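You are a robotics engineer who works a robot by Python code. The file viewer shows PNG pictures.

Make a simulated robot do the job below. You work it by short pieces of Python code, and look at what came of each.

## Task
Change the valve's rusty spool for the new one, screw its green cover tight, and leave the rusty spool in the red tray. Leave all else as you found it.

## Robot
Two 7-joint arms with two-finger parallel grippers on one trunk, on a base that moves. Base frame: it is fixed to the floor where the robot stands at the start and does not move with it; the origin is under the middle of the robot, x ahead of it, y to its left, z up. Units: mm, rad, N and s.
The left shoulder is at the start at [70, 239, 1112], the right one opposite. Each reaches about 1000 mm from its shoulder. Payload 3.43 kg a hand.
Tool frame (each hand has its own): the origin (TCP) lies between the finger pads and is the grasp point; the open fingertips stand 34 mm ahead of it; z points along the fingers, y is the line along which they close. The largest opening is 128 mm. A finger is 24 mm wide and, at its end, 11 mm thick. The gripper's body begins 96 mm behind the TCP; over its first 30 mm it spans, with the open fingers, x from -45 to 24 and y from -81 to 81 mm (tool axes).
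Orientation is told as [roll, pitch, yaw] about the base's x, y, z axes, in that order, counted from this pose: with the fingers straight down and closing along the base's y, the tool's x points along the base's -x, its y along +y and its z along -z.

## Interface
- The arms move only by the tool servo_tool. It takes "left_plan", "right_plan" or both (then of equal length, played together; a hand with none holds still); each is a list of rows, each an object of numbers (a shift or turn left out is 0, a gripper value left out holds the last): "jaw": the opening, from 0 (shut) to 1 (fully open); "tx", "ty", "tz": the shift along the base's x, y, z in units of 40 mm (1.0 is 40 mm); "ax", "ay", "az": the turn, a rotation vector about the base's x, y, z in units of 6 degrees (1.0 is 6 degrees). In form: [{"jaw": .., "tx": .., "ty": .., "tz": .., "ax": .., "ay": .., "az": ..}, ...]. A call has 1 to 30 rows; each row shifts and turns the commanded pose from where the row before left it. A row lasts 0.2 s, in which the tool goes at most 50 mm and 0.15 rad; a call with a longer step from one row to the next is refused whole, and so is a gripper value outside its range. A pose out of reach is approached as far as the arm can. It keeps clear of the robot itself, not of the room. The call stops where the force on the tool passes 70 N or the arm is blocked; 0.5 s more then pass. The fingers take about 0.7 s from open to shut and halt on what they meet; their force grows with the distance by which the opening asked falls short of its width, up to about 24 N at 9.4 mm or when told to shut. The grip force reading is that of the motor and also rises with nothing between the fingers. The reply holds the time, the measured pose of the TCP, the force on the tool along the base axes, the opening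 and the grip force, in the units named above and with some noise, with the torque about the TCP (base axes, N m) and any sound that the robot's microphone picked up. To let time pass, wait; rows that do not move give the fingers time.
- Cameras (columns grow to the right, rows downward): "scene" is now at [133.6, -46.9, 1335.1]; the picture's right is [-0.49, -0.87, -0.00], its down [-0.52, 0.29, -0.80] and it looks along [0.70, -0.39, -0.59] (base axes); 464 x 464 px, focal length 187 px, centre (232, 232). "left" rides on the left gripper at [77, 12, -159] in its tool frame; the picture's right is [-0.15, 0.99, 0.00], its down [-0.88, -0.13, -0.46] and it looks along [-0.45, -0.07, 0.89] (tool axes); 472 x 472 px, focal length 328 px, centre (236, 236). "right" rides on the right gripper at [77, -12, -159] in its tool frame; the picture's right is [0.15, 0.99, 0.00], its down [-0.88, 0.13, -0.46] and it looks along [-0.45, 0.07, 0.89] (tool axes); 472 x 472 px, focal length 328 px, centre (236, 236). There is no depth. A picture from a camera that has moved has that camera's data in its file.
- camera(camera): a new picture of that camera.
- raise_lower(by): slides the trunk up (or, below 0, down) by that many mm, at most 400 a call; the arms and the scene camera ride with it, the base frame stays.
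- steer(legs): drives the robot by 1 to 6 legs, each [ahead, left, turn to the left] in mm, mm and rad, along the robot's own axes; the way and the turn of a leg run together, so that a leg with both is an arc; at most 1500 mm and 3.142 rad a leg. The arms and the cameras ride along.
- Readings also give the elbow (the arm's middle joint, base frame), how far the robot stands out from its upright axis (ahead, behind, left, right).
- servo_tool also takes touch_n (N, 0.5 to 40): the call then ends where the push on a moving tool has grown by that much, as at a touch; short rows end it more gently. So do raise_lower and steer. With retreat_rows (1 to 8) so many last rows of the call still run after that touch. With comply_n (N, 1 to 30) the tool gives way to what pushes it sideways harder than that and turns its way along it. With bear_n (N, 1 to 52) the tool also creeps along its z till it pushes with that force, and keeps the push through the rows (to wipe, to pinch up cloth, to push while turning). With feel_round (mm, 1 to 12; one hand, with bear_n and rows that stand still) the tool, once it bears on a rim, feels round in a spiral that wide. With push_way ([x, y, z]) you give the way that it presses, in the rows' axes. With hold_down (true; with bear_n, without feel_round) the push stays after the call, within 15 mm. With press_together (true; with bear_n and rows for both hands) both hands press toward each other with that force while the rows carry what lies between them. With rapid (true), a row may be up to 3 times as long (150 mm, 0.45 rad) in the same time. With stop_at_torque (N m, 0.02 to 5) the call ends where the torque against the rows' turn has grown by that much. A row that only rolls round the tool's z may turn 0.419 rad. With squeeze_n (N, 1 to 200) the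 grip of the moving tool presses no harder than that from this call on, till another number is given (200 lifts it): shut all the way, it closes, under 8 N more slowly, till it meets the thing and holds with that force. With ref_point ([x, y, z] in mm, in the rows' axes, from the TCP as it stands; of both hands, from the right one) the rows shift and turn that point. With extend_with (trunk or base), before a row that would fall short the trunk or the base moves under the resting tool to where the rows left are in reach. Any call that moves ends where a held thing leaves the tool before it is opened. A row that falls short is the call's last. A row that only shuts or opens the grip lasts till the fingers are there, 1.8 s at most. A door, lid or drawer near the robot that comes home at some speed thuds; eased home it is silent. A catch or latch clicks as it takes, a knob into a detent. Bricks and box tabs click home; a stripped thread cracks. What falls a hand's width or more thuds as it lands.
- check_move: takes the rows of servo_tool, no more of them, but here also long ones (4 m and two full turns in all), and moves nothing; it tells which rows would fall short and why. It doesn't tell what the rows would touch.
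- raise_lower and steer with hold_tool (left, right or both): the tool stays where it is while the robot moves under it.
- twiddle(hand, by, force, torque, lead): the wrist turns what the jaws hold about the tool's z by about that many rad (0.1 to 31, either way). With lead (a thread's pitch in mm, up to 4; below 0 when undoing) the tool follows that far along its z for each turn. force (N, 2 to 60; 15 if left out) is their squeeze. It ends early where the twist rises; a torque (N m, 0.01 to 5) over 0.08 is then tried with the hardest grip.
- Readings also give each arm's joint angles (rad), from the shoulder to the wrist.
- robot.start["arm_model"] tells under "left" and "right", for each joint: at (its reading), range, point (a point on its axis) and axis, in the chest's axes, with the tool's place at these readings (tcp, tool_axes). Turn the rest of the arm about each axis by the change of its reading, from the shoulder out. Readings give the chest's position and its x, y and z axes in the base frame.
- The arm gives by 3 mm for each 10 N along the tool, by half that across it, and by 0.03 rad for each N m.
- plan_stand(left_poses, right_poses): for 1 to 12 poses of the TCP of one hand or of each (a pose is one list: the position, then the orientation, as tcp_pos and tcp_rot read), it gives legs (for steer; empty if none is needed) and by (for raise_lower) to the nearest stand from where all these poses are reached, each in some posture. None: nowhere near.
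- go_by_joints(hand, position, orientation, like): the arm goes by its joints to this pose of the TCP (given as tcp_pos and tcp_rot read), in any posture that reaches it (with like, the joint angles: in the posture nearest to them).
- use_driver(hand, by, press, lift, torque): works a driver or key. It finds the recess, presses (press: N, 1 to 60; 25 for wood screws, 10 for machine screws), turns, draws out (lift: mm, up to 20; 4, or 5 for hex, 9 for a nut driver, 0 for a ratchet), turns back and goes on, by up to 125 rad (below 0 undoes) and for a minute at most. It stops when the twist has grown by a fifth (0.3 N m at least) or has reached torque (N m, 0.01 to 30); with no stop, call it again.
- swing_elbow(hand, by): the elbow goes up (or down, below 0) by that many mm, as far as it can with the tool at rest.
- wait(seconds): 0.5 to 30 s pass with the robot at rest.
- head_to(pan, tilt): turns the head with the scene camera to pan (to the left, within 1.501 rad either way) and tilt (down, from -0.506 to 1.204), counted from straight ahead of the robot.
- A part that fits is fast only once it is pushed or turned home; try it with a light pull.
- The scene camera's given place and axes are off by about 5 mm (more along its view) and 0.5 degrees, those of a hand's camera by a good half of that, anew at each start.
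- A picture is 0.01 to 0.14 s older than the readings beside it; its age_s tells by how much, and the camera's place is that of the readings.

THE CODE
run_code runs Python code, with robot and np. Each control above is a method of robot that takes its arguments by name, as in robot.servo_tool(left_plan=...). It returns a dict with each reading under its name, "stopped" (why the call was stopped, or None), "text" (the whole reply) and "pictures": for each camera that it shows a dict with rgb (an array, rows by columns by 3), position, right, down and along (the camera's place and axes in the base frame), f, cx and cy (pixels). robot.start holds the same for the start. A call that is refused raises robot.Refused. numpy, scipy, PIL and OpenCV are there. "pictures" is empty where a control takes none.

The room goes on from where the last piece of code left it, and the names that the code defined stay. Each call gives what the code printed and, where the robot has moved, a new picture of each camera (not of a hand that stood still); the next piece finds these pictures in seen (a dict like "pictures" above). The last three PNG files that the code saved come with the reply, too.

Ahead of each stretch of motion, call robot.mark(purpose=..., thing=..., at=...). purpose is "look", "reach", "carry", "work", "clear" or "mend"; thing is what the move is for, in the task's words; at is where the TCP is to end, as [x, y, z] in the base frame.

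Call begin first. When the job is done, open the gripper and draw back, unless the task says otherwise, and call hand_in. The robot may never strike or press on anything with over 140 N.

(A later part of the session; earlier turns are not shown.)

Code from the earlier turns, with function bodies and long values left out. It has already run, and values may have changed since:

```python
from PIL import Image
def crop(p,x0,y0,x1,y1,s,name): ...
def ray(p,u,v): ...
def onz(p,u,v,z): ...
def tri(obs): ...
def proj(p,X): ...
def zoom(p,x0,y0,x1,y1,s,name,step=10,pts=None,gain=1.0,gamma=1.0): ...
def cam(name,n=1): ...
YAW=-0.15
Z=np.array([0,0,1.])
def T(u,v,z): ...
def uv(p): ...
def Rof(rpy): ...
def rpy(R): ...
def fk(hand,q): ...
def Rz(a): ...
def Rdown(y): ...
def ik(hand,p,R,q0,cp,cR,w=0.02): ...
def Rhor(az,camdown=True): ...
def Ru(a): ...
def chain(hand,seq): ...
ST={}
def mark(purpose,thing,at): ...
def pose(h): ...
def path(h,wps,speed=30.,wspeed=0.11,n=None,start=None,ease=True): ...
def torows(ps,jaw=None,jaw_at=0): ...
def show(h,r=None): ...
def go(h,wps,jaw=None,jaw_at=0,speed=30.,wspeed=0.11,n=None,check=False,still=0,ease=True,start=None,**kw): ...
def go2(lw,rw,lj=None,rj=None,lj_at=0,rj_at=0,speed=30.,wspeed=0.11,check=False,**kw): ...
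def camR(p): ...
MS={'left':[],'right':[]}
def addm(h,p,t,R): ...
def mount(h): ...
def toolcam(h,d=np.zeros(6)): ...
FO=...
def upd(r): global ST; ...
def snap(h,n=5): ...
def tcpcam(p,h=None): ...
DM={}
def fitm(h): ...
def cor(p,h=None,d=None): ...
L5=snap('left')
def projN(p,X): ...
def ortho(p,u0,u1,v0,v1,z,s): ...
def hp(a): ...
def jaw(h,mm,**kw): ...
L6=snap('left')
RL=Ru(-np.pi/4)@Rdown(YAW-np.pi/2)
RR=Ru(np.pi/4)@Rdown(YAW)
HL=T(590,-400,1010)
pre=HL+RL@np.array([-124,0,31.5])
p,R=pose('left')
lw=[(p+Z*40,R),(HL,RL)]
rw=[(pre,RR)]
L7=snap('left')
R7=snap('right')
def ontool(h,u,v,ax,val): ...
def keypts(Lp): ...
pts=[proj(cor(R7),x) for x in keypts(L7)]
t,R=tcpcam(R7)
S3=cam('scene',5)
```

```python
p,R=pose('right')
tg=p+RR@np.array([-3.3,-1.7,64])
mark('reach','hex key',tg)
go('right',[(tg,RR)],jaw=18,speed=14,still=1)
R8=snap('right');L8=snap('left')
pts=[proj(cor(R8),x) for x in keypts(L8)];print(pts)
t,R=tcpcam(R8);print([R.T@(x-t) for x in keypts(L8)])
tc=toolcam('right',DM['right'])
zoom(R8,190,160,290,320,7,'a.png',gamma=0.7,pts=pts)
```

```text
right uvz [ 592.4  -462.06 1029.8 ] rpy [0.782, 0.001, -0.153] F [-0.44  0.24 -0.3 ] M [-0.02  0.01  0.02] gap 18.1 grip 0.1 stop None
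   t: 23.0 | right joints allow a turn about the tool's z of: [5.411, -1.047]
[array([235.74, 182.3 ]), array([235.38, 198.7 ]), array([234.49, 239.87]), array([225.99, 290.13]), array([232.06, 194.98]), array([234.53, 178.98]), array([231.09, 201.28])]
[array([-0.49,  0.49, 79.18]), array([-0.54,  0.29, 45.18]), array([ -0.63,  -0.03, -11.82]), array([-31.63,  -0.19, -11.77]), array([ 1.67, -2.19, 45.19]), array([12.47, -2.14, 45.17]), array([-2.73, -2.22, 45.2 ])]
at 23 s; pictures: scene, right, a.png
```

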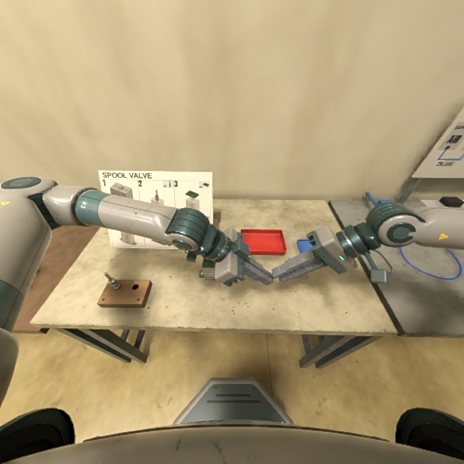

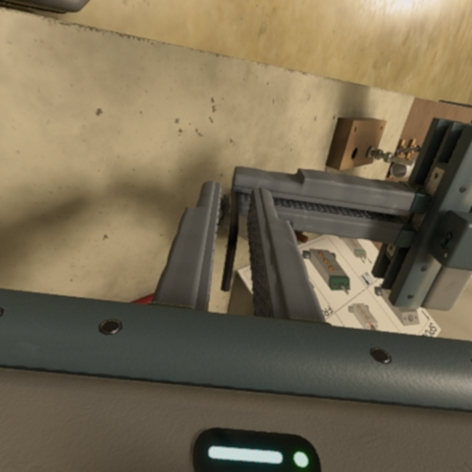

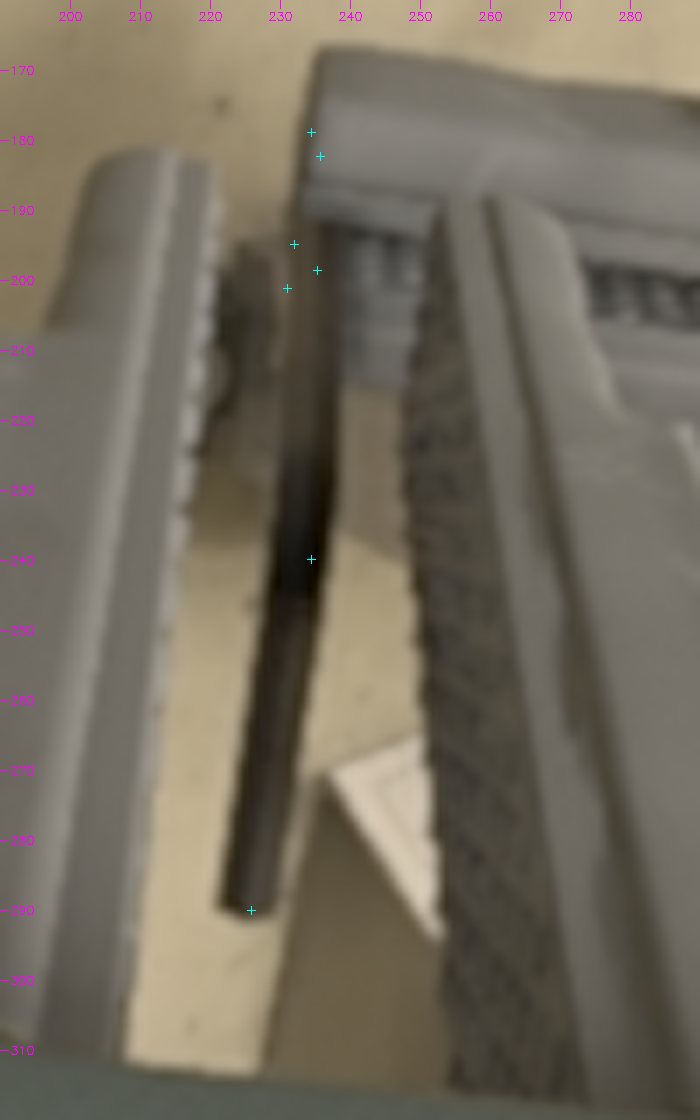

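```python
def row(d=(0,0,0),a=(0,0,0),j=None):
    r=dict(zip(['tx','ty','tz','ax','ay','az'],[float(x) for x in np.r_[np.array(d)/40,np.array(a)/np.radians(6)]]))
    if j is not None: r['jaw']=float(j/128)
    return r
def rows(h,rs,**kw):
    r=upd(robot.servo_tool(**{h+'_plan':rs},**kw));show(h,r);return r
rows('right',[row(RR@np.array([1.3,-0.4,0])),{'jaw':0.0}]);show('left')
R9=snap('right');L9=snap('left')
HO=(tcpcam(L9),tcpcam(R9))
if 3<ST['right_finger_gap']<6:
    mark('clear','hex key',T(580,-60,1090))
    jaw('left',22);show('right')
```

```text
right uvz [ 591.1  -463.47 1030.4 ] rpy [0.786, 0.001, -0.154] F [ 1.61  0.04 -0.7 ] M [ 0.03 -0.03 -0.06] gap 4.5 grip 24.1 stop None
   t: 23.6 | right joints allow a turn about the tool's z of: [5.236, -1.047]
left uvz [ 590.91 -402.01 1010.6 ] rpy [-0.006, -0.784, -1.721] F [-1.14 -0.48 -0.4 ] M [-0.03 -0.   -0.02] gap 4.4 grip 23.9 stop None
left uvz [ 591.39 -401.84 1010.2 ] rpy [0.0, -0.783, -1.726] F [ 0.52 -0.12  0.8 ] M [ 0.   -0.02  0.02] gap 21.6 grip 0.0 stop None
   t: 24.4 | left joints allow a turn about the tool's z of: [5.76, -2.967]
right uvz [ 590.7  -463.53 1030.3 ] rpy [0.783, 0.0, -0.153] F [ 0.34 -0.25 -0.1 ] M [ 0.01  0.01 -0.03] gap 4.5 grip 23.7 stop None
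at 24 s; pictures: scene, right, left
```

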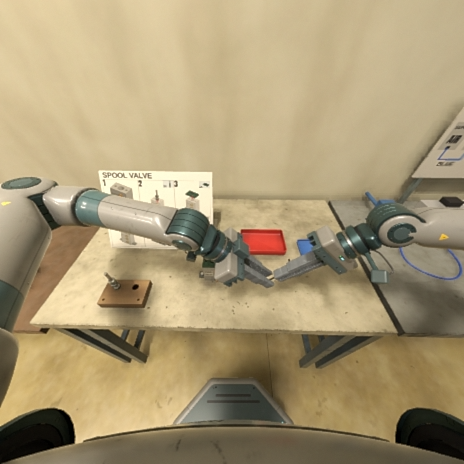

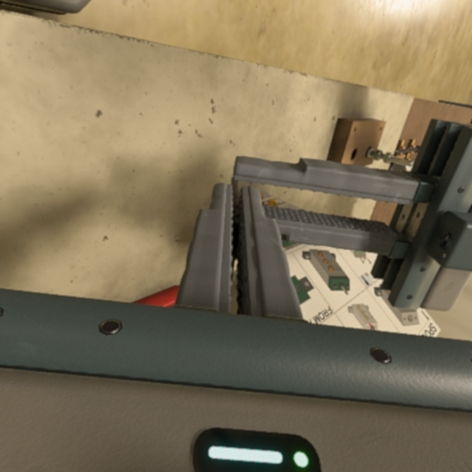

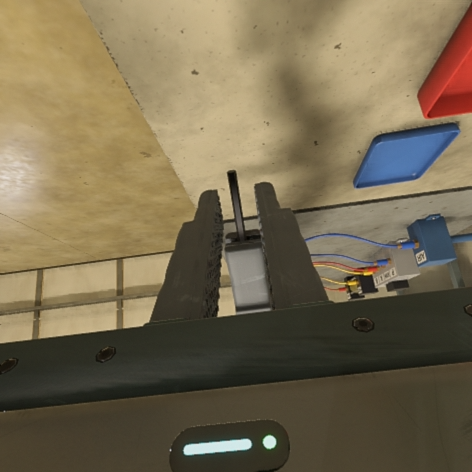

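```python
L10=snap('left',6);R10=snap('right',5)
zoom(L10,205,160,285,320,7,'a.png',gamma=0.6)
t,R=tcpcam(R10)
pts=[proj(cor(L10),t+R@np.array(x)) for x in [(0,0,80),(0,0,34),(12,2.3,34),(-12,2.3,34),(12,13,34),(-12,13,34),(12,13,0),(-12,13,0)]];print(pts)
zoom(L10,215,215,275,275,16,'b.png',gamma=0.6,pts=pts)
zoom(R10,215,160,265,220,16,'c.png',gamma=0.6,pts=[proj(tc,(0,0,80))])
```

```text
[array([230.94, 171.36]), array([242.09, 239.86]), array([223.8 , 243.97]), array([260.63, 239.02]), array([223.21, 252.17]), array([261.78, 247.06]), array([231.82, 296.13]), array([267.75, 291.72])]
at 24 s; pictures: a.png, b.png, c.png
```

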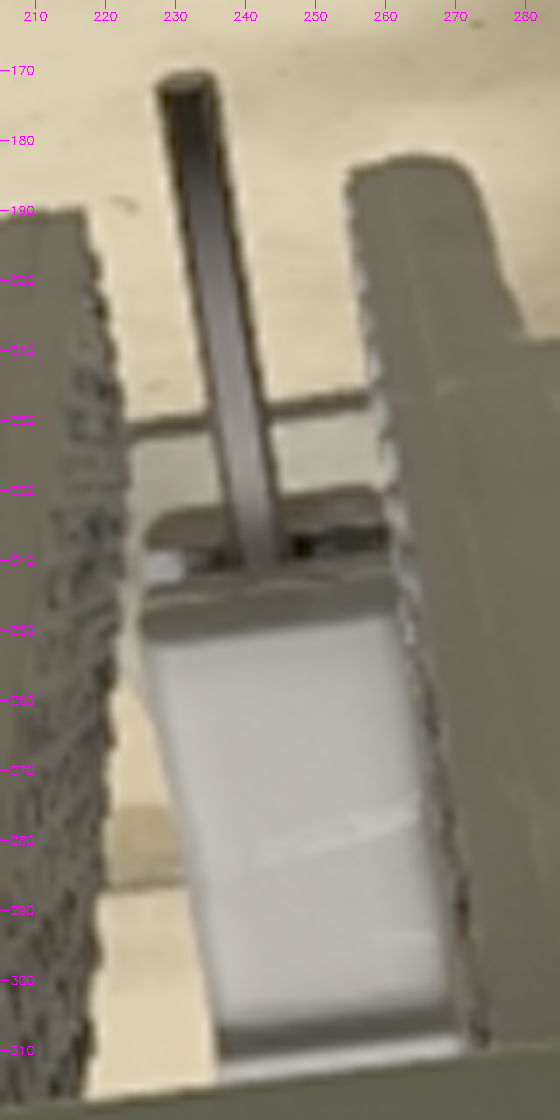

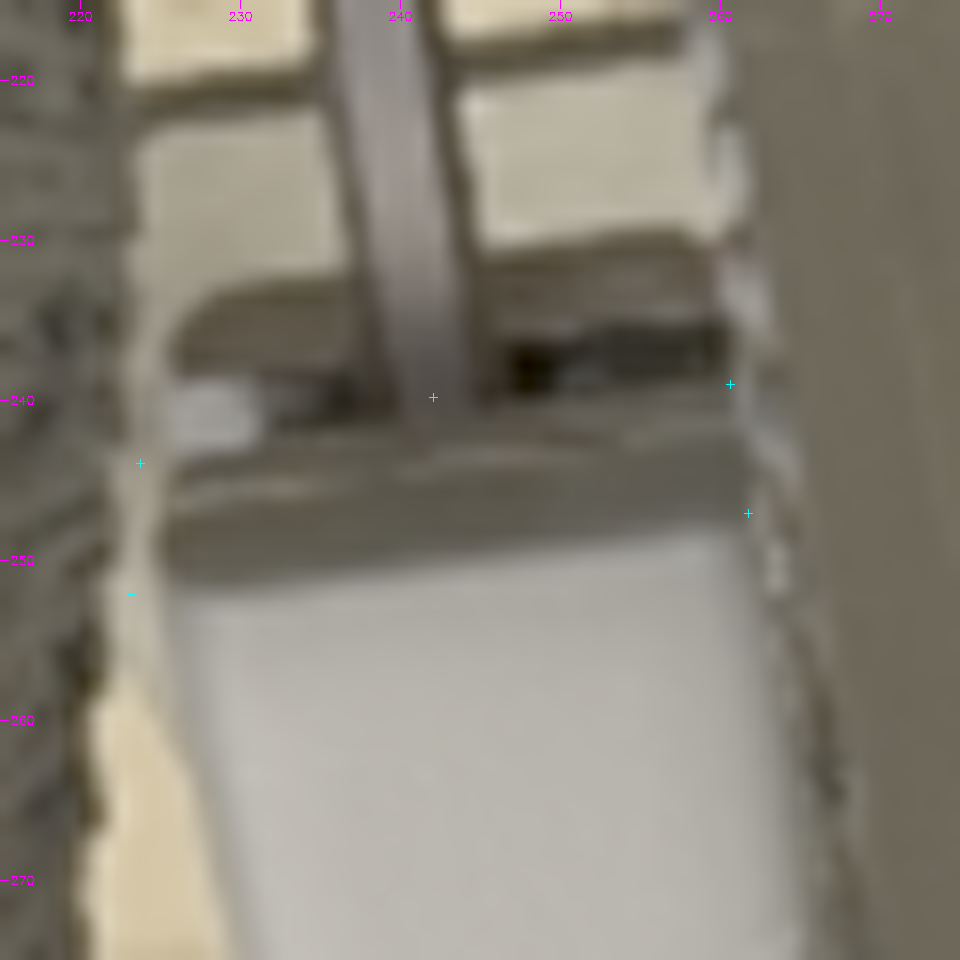

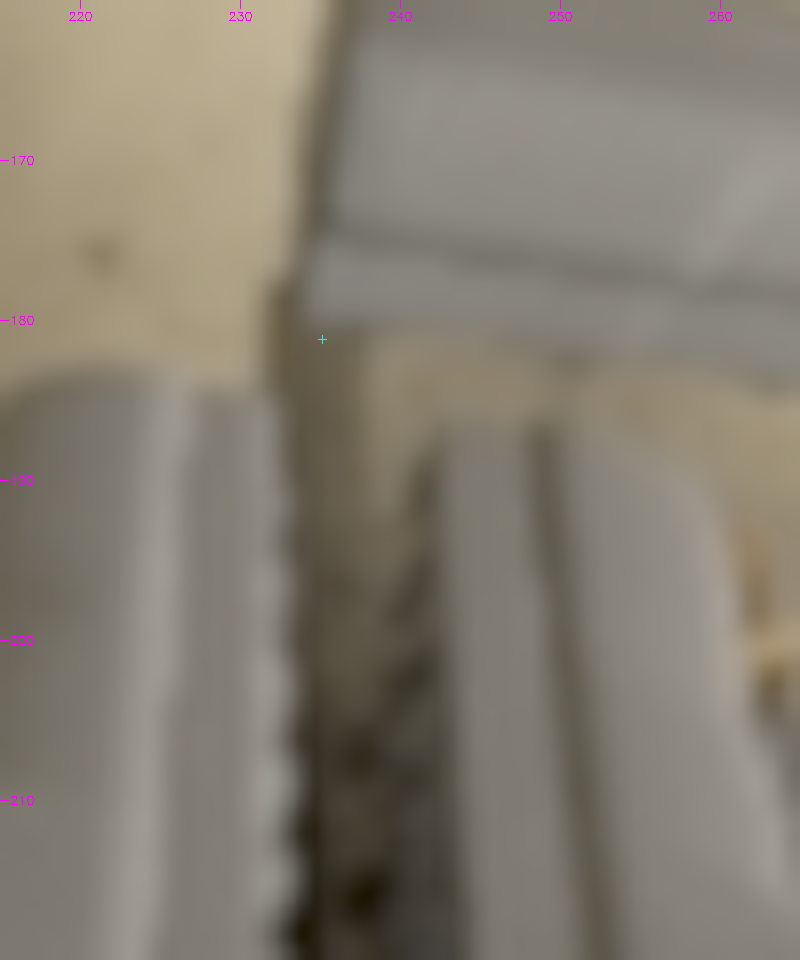

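```python
def both(a,b,da=0,db=0,check=False,**kw):
    a=[{'tx':0.0}]*da+a;b=[{'tx':0.0}]*db+b;n=max(len(a),len(b))
    a=a+[{'tx':0.0}]*(n-len(a));b=b+[{'tx':0.0}]*(n-len(b))
    if check: print(n,robot.check_move(left_plan=a,right_plan=b)['text']);return
    r=upd(robot.servo_tool(left_plan=a,right_plan=b,**kw));show('left');show('right',r);return r
TIP=np.array([0.5,0,79.5])
p,R=pose('left')
LP=T(692,-115,1010)
a=torows(path('left',[(p-RL[:,2]*45,RL),(LP,RL)]),44,2)
tg=T(686,-284,1048)
b=torows(path('right',[(T(630,-390,1055),Ru(0.4)@Rdown(YAW)),(tg,Rdown(YAW))],speed=25))+[{'tx':0.0}]
both(a,b,db=4,check=True)
mark('carry','hex key',tg)
both(a,b,db=4)
L11=snap('left');R11=snap('right')
zoom(R11,190,110,330,220,7,'a.png',gamma=0.8)
zoom(L11,190,140,290,270,7,'b.png',gamma=0.8)
```

```text
16 every row is in reach
left uvz [ 690.26 -115.14 1009.2 ] rpy [-0.001, -0.786, -1.716] F [0.2  0.03 0.5 ] M [ 0.03 -0.02 -0.02] gap 43.8 grip 0.1 stop None
right uvz [ 686.79 -284.26 1048.6 ] rpy [0.009, 0.003, -0.15] F [0.53 0.49 0.  ] M [-0.02 -0.    0.01] gap 4.5 grip 23.9 stop None
   t: 28.7 | left joints allow a turn about the tool's z of: [2.094, -4.363] | right joints allow a turn about the tool's z of: [5.236, -1.396]
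at 29 s; pictures: scene, right, left, a.png, b.png
```

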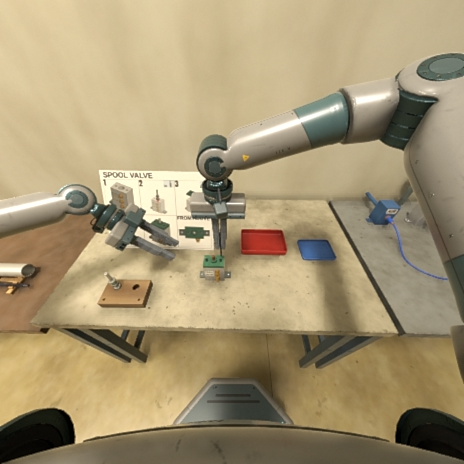

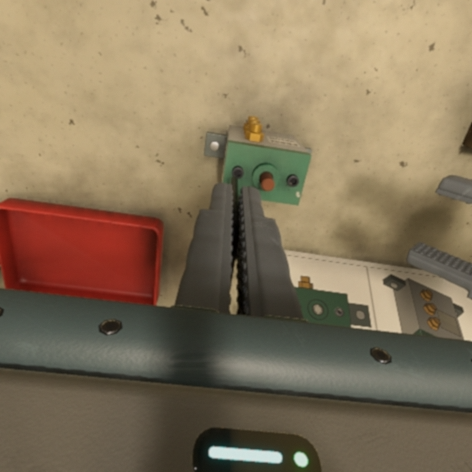

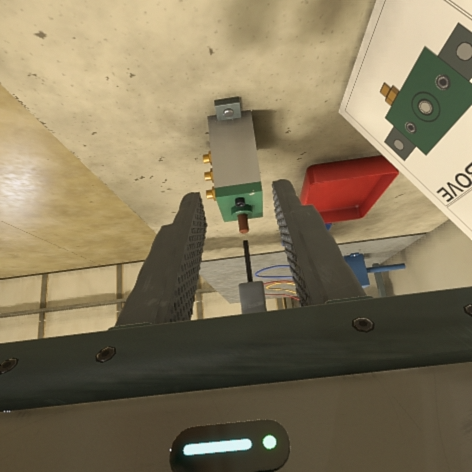

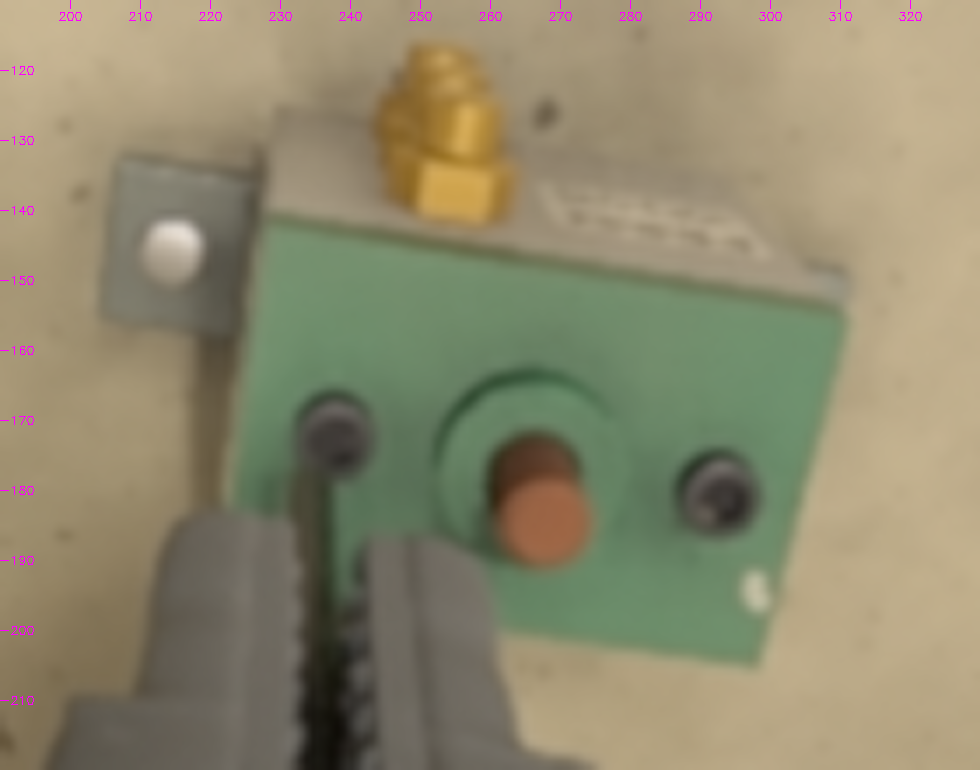

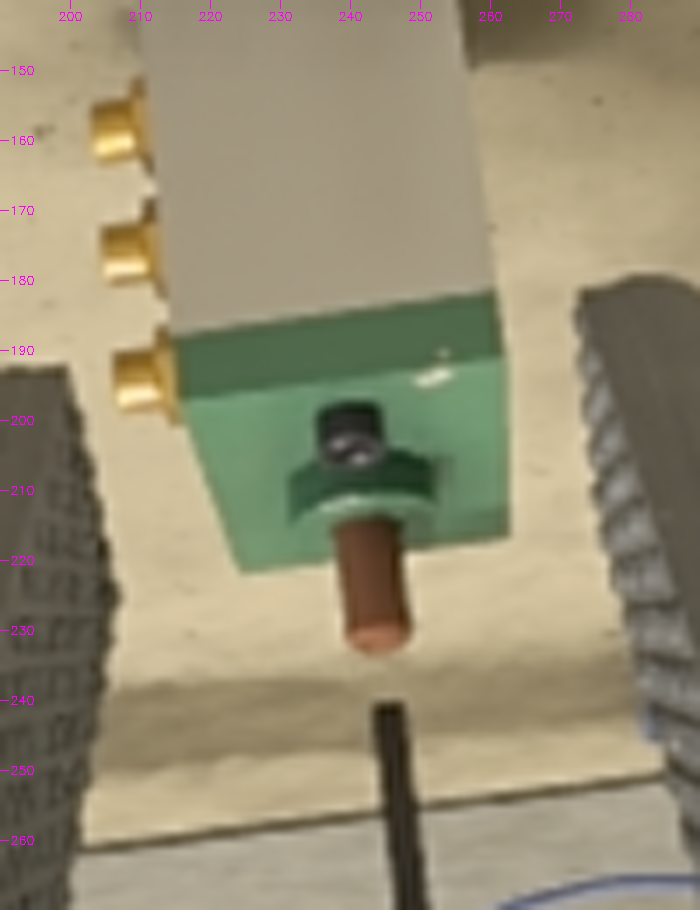

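```python
a,b=cor(R11),cor(L11)
for n,(o1,o2) in dict(sl=((292.7,181.2),(240.3,204.3)),stem=((267.7,184.8),(244,231)),tip=((235,180.3),(245.4,241)),fl=((311,155),(215.3,197)),bl=((298.3,205),(262.3,190.7)),fr=((227.7,141.3),(224.2,222))).items():
    x,e=tri([(a,*o1),(b,*o2)]);print(n,uv(x),e)
t,R=tcpcam(R11);print('tip kin',uv(t+R@TIP),uv(t),rpy(R)*1000)
for z in (938,941,944): print(uv(onz(a,237.8,173.2,z)),uv(onz(a,292.7,181.2,z)))
im=ortho(a,660,715,-300,-222,941,12);zoom(im,0,0,im.shape[1],im.shape[0],1,'a.png',step=120,gamma=0.7)
```

```text
sl [ 688.3  -234.94  944.57] [0.06, 0.06]
stem [ 687.99 -257.48  963.76] [0.2, 0.2]
tip [ 687.14 -282.59  966.56] [0.18, 0.18]
fl [ 666.7  -223.9   938.74] [0.0, 0.0]
bl [ 710.08 -224.13  938.87] [0.02, 0.02]
fr [ 665.56 -291.38  938.74] [0.03, 0.03]
tip kin [ 687.51 -282.17  967.32] [ 688.08 -282.84 1046.82] [   8.45    0.89 -150.43]
[ 689.98 -279.74  938.  ] [ 690.27 -233.43  938.  ]
[ 689.11 -279.91  941.  ] [ 689.39 -234.12  941.  ]
[ 688.24 -280.08  944.  ] [ 688.52 -234.82  944.  ]
at 29 s; pictures: a.png
```

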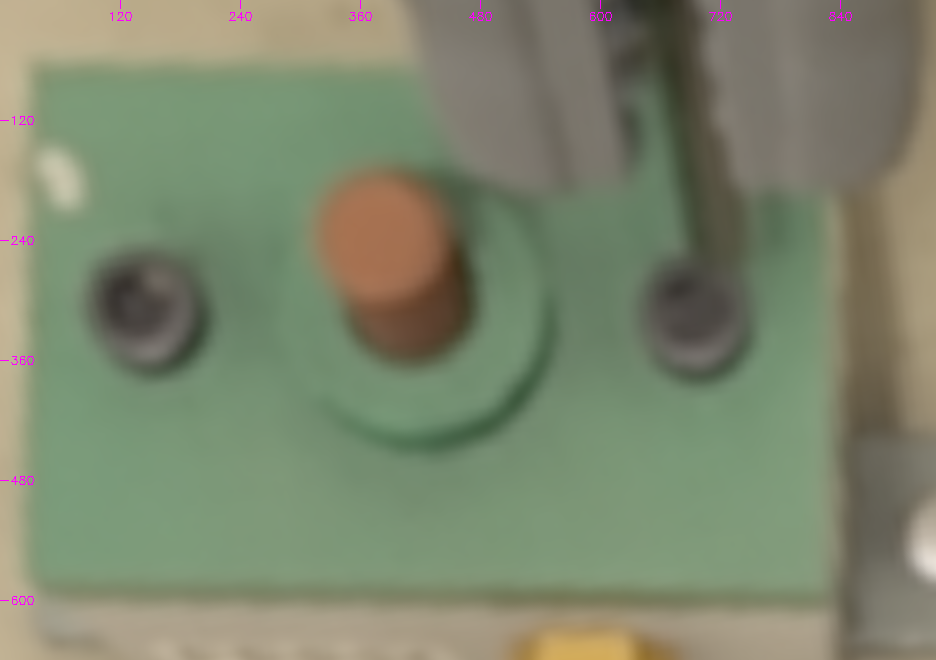

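```python
SL=T(688.3,-234.9,944.4);SR=T(687.9,-280.1,944.4);VC=T(688.1,-257.5,938.8)
TIP=np.array([0.7,0,80.2])
Rt=Rdown(YAW-np.radians(120))
tg=SR+Z*6-Rt@TIP
mark('work','cover screw',tg)
go('right',[(tg,Rt)],wspeed=0.145,start=tcpcam(R11),still=1)
L12=snap('left');R12=snap('right')
t,R=tcpcam(R12);print('tip kin',uv(t+R@TIP),uv(t),rpy(R)*1000)
zoom(R12,190,130,300,230,9,'a.png',gamma=0.8,pts=[proj(cor(R12),x) for x in (SL,SR,VC+Z*25)])
zoom(L12,190,160,290,270,8,'b.png',gamma=0.8,pts=[proj(cor(L12),x) for x in (SR+Z*30,SR+Z*50)])
```

```text
right uvz [ 684.76 -281.53 1031.4 ] rpy [-0.005, -0.001, -2.24] F [ 0.11 -0.08  0.1 ] M [ 0.02  0.03 -0.01] gap 4.5 grip 23.4 stop None
   t: 32.6 | right joints allow a turn about the tool's z of: [3.142, -3.491]
tip kin [ 683.3  -281.83  951.23] [ 683.44 -282.58 1031.43] [   -6.13    -1.45 -2241.56]
at 33 s; pictures: scene, right, a.png, b.png
```

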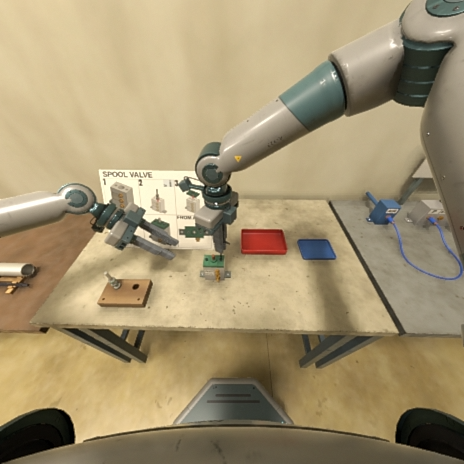

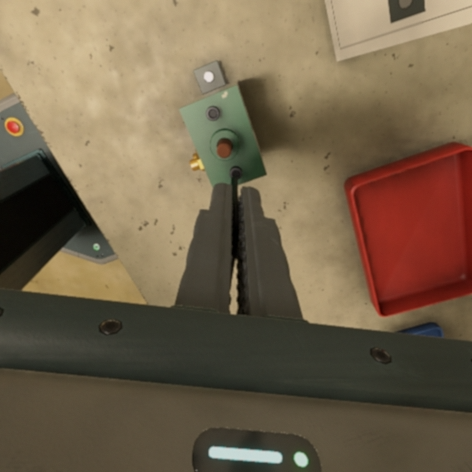

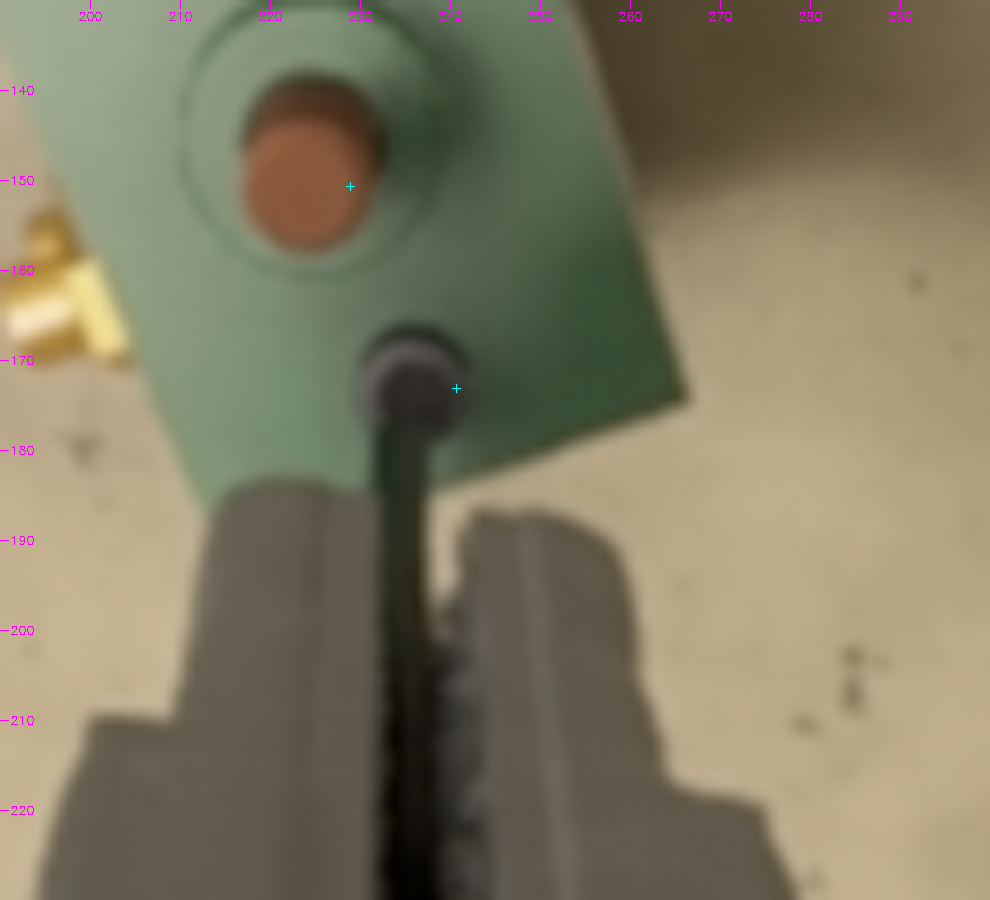

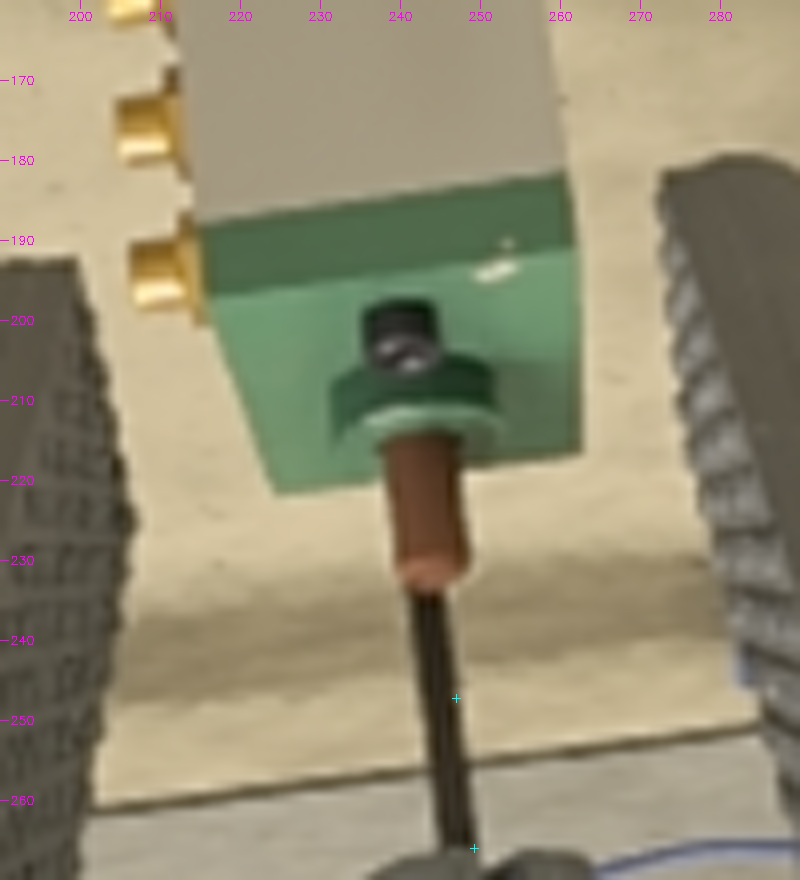

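```python
s=ontool('right',235.8,173.5,2,87);k=ontool('right',234.8,180.5,2,80.2);print(s,k)
t,R=tcpcam(R12);d=R@(s-k);print(uv(d))
print([m[2] for m in MS['right']])
d[2]=-2
rows('right',[row(d,a=(0.003,0,0)),{'tx':0.0}])
L13=snap('left');R13=snap('right')
t,R=tcpcam(R13);print('tip kin',uv(t+R@TIP),uv(t),rpy(R)*1000)
tc=toolcam('right',DM['right'])
zoom(R13,210,150,270,210,15,'a.png',gamma=0.6,pts=[proj(tc,k+[0,0,4.7])])
zoom(L13,190,190,290,300,8,'b.png',gamma=0.8,pts=[proj(cor(L13),x) for x in (SR+Z*30,SR+Z*50)])
```

```text
[ 3.68 -0.42 87.  ] [ 0.3  -0.67 80.2 ]
[ 1.86  2.82 -6.81]
[array([ -0.64,  -1.52, 177.27]), array([ -1.75,  -3.41, 177.34]), array([ -1.38,  -2.58, 177.62]), array([  1.03,  -0.88, 179.28]), array([  0.54,  -1.28, 177.25]), array([  0.51,  -1.34, 177.26]), array([ -1.68,  -2.42, 175.02]), array([  0.49,  -3.42, 176.56])]
right uvz [ 687.42 -279.71 1027.6 ] rpy [-0.005, -0.001, -2.24] F [-0.2   0.68 -0.3 ] M [-0.01 -0.01  0.  ] gap 4.5 grip 23.9 stop None
   t: 33.3 | right joints allow a turn about the tool's z of: [3.142, -3.491]
tip kin [ 685.78 -278.42  948.79] [ 685.82 -279.1  1028.99] [   -4.76    -1.61 -2238.2 ]
at 33 s; pictures: scene, a.png, b.png
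```

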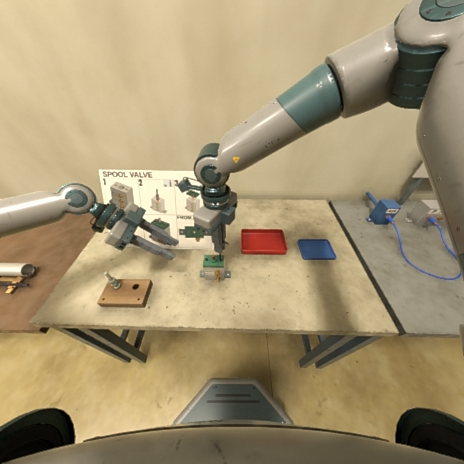

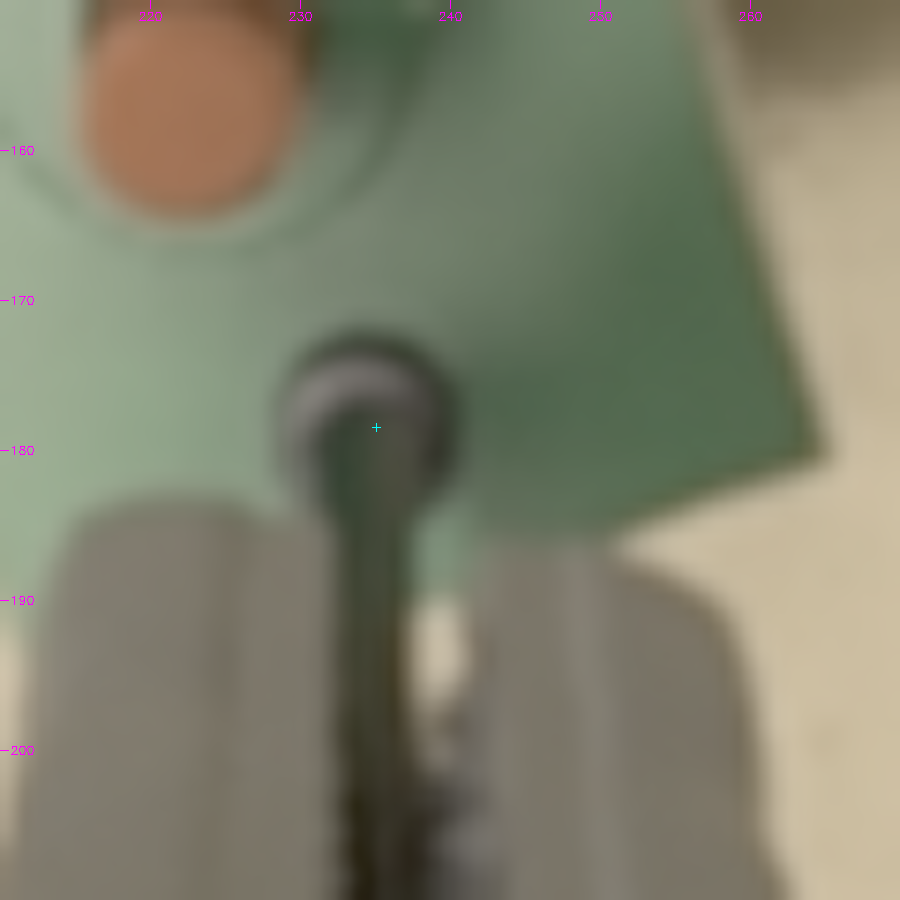

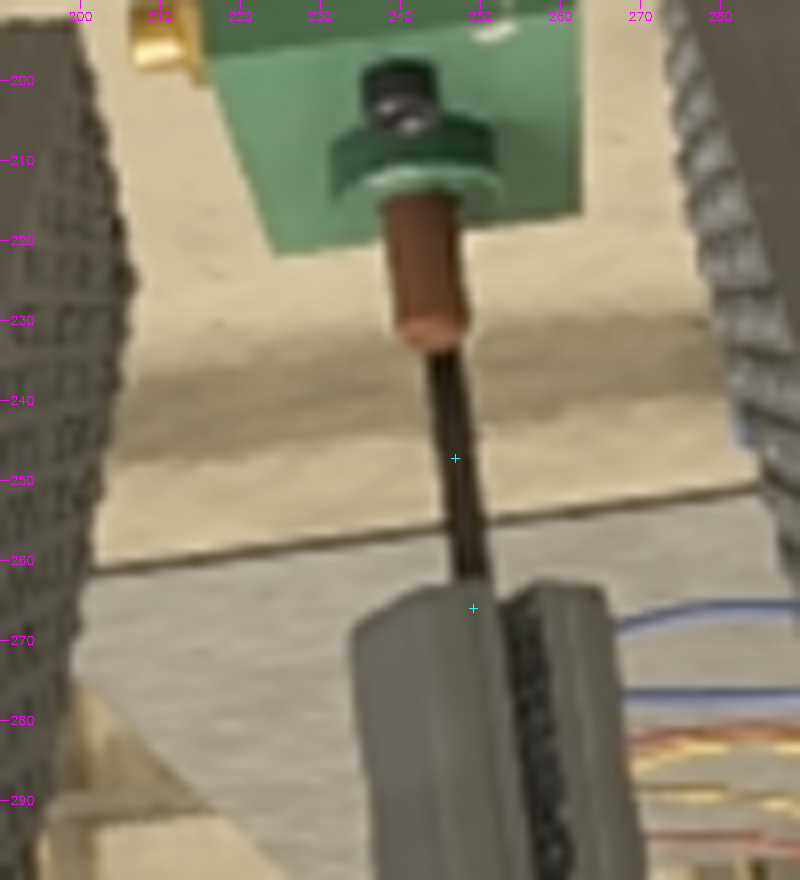

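```python
r=upd(robot.use_driver(hand='right',by=-19,press=10,lift=5,torque=3));show('right',r)
L14=snap('left');R14=snap('right')
t,R=tcpcam(R14);print('tip kin',uv(t+R@TIP),uv(t),rpy(R)*1000)
zoom(R14,190,130,290,230,9,'a.png',gamma=0.7)
zoom(L14,190,190,290,300,8,'b.png',gamma=0.8)
```

```text
right uvz [ 688.26 -280.6  1029.5 ] rpy [0.003, -0.022, 0.763] F [ 0.31  0.65 -1.  ] M [-0.01 -0.01 -0.03] gap 4.5 grip 23.6 stop None
   t: 96.5 | turned: -2.094
tip kin [ 687.93 -278.08  949.51] [ 687.61 -279.27 1029.7 ] [  5.89 -22.85 764.84]
at 97 s; pictures: scene, right, a.png, b.png
```

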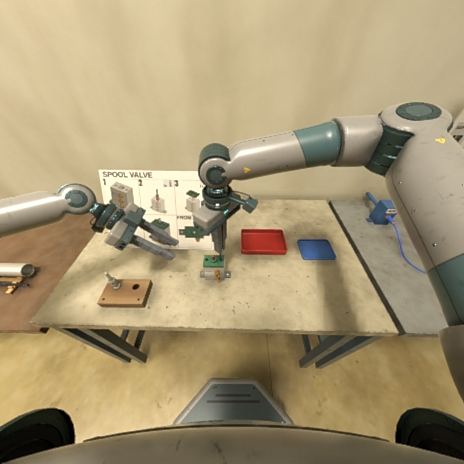

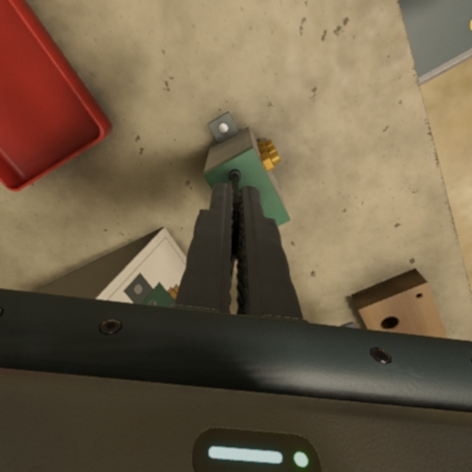

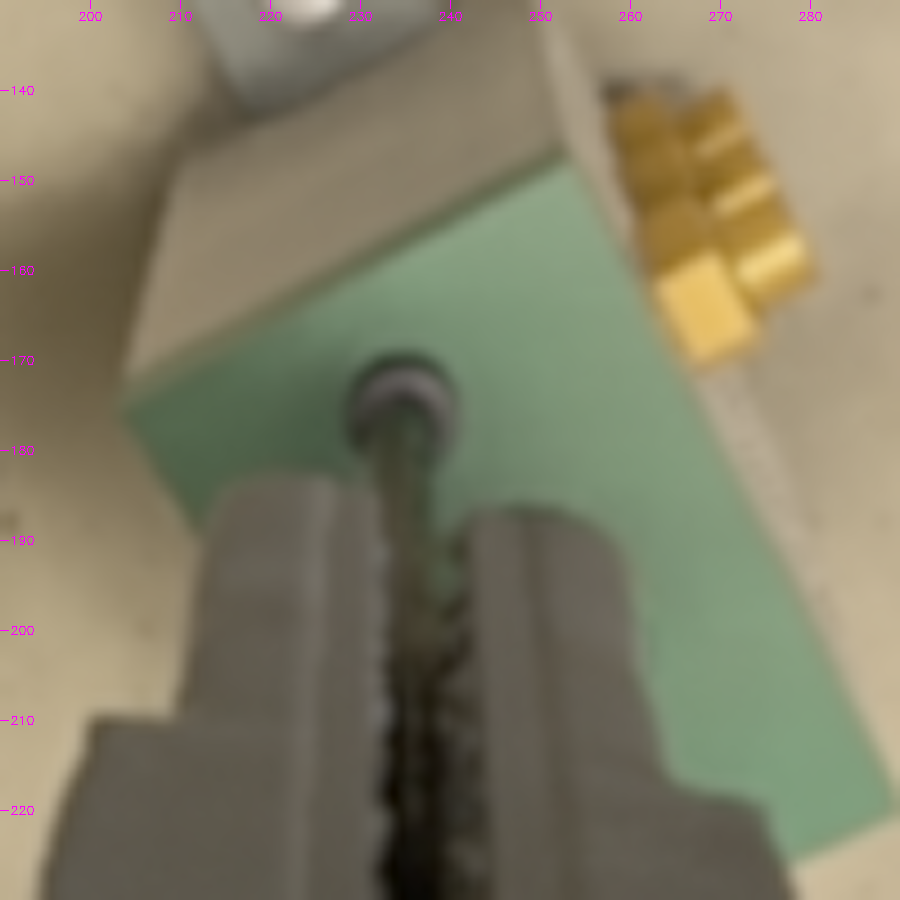

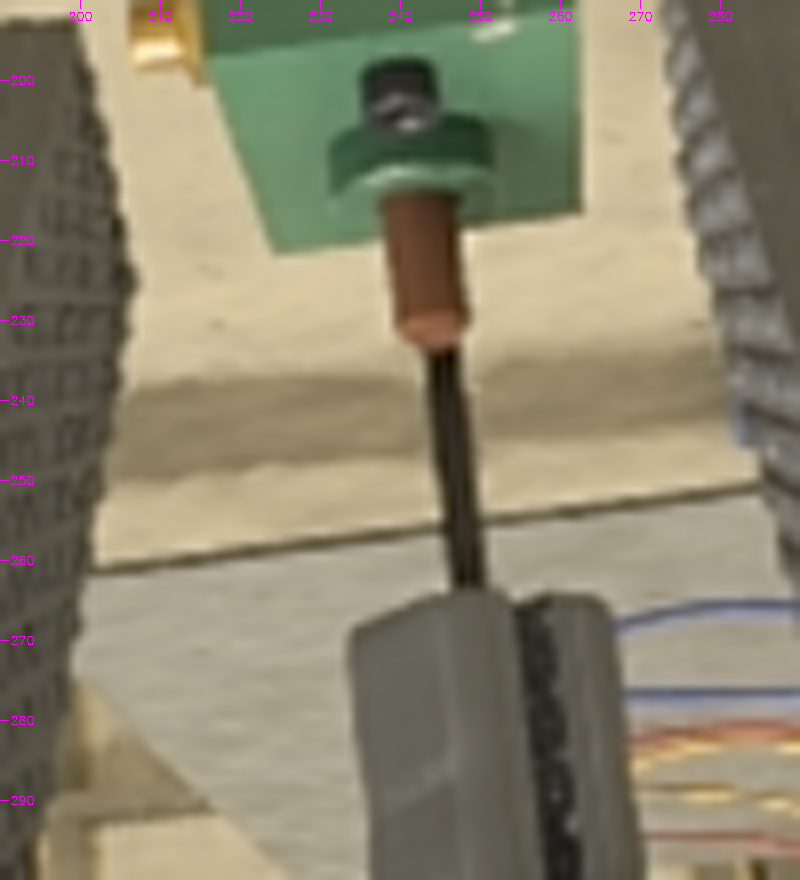

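```python
print(r['text'])
def side(ims,box,s,name,gamma=0.7,step=5):
    out=[]
    for p in ims:
        zoom(p,*box,s,'_t.png',gamma=gamma,step=step);out.append(np.array(Image.open('_t.png')))
    Image.fromarray(np.concatenate(out,1)).save(name)
    import os;os.remove('_t.png')
R14b=snap('right',12)
side([R12,R13,R14b],(222,160,250,215),15,'a.png',gamma=0.55)
side([R12,R13,R14b],(215,200,255,315),8,'b.png',gamma=0.55,step=10)
S4=cam('scene',8);zoom(S4,190,205,250,285,12,'c.png')
```

```text
t: 96.5
left_tcp_pos: [665.4, -216.9, 1009.4]
left_tcp_rot: [-0.001, -0.784, -1.717]
left_force: [-0.4, -0.1, 0.7]
left_wrist_torque: [-0.03, -0.02, 0.02]
left_finger_gap: 43.8
left_grasp_force: 0.1
left_joint angles: [1.47, 1.148, -1.6, 2.056, 2.063, -0.908, -0.899]
left_elbow: [490.7, 220.6, 1213.6]
right_tcp_pos: [638.6, -380.3, 1029.5]
right_tcp_rot: [0.003, -0.022, 0.763]
right_force: [0.4, 0.6, -1.0]
right_wrist_torque: [-0.01, -0.01, -0.03]
right_finger_gap: 4.5
right_grasp_force: 23.6
right_joint angles: [1.782, 0.216, -1.726, 1.888, -1.422, 1.382, -2.398]
right_elbow: [578.1, -714.2, 1315.7]
trunk travel left (down, up): [-714.0, 226.0]
robot x, y, heading: [139.0, -351.4, -0.138]
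stands out: [575.0, 299.0, 692.0, 362.0]
chest position: [139.6, -351.2, 1232.2]
chest axes: [[0.9907, -0.1364, -0.004], [0.1364, 0.9907, -0.0016], [0.0042, 0.001, 1.0]]
head pan, tilt: [-0.002, 0.798]
turned: -2.094
at 97 s; pictures: a.png, b.png, c.png
```

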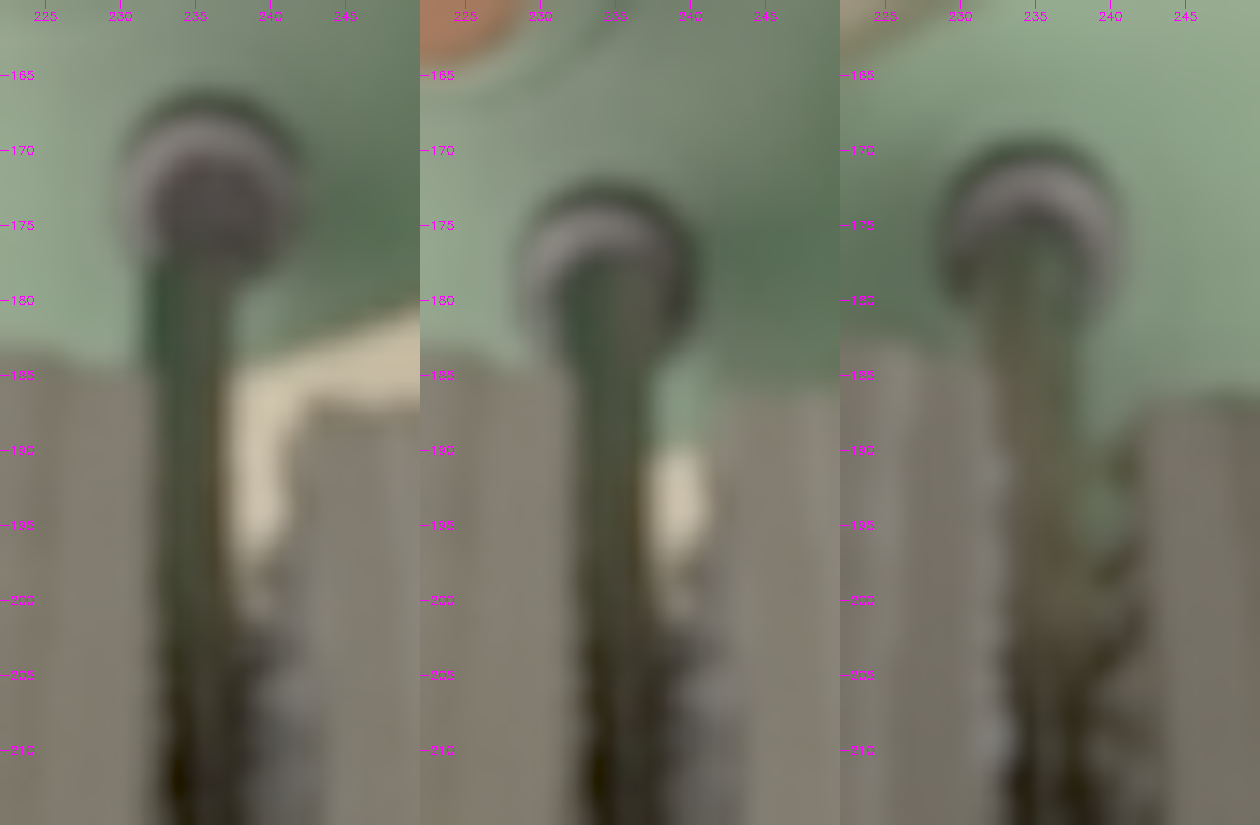

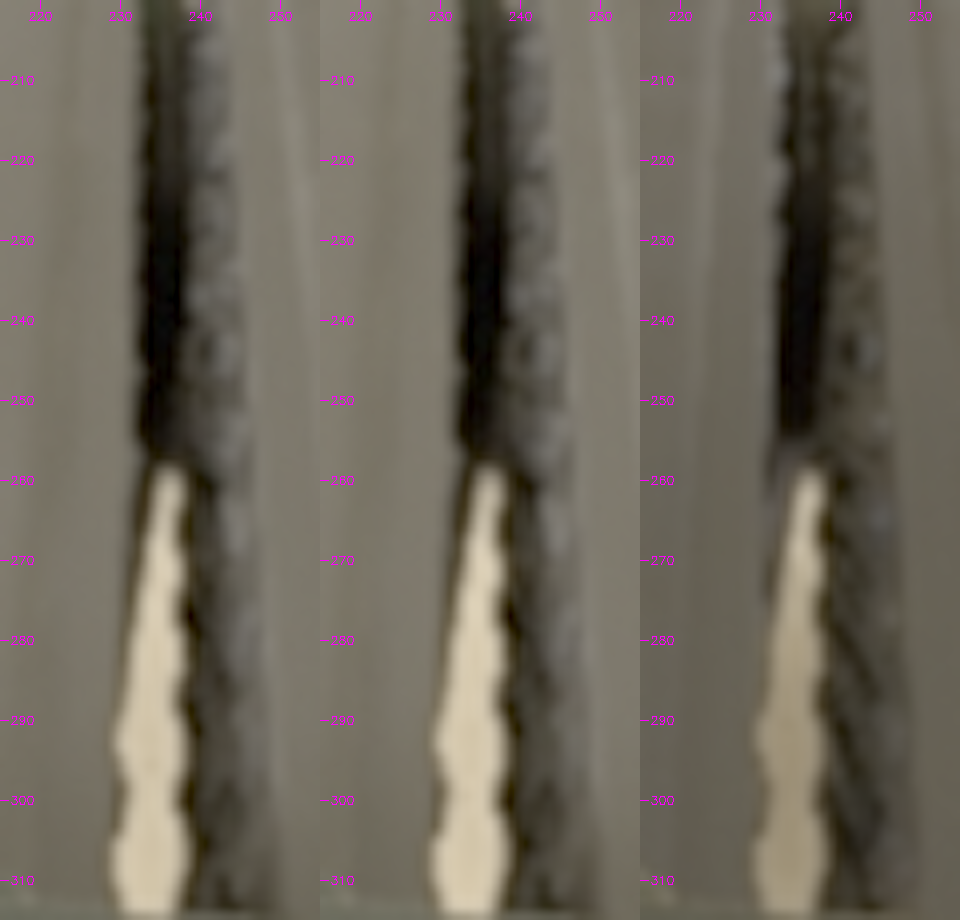

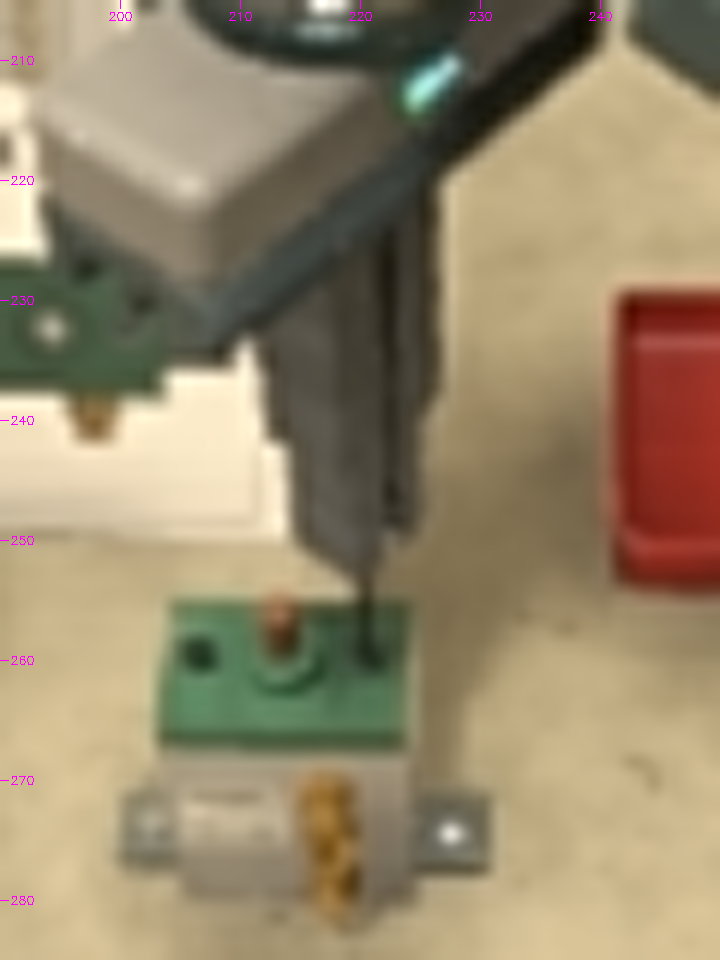

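```python
def rollrows(ang,step=0.41):
    """ang about the base z (positive = undo)"""
    n=int(np.ceil(abs(ang)/step))+1
    w=np.ones(n)
    if n>=3: w[0]=w[-1]=0.5
    return [{'az':float(ang*x/w.sum()/np.radians(6))} for x in w]
def upright(R):
    z=R[:,2];return np.cross(z,-Z)
t,R=tcpcam(R14);a=(upright(R)+upright(pose('right')[1]))/2
s=ontool('right',234.8,176.5,2,85);k=ontool('right',234.6,180.3,2,80.2)
d=R@(s-k);d[2]=0;d-=np.cross(a,R@TIP);print(uv(d),a*1000)
rs=[row(d,a)]+rollrows(-5.26)+[{'tx':0.0}]
print(robot.check_move(right_plan=rs)['text'])
rows('right',rs)
def lookkey(name='a.png',h=4.5):
    global RK,LK
    LK=snap('left',4);RK=snap('right',8)
    t,R=tcpcam(RK);print('tip kin',uv(t+R@TIP),uv(t),rpy(R)*1000,ST['right_joint angles'])
    zoom(RK,210,150,262,205,15,name,gamma=0.6,pts=[proj(tc,k+[0,0,h])],step=5)
lookkey()
zoom(LK,215,190,275,280,8,'b.png',gamma=0.8,pts=[proj(cor(LK),x) for x in (SR+Z*30,SR+Z*50)])
```

```text
[0.05 0.55 0.03] [-18.6   13.18   0.  ]
every row is in reach
right uvz [ 687.26 -280.65 1030.2 ] rpy [-0.001, -0.001, 1.789] F [ 0.85 -0.28  0.  ] M [-0.03  0.02  0.01] gap 4.5 grip 24.2 stop None
   t: 100.4 | right joints allow a turn about the tool's z of: [0.873, -5.76]
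tip kin [ 686.79 -278.56  951.47] [ 686.38 -278.11 1031.67] [  -2.74   -1.6  1788.68] [2.22, 0.009, -2.255, 1.873, -0.97, 0.85, 2.611]
at 100 s; pictures: scene, right, a.png, b.png
```

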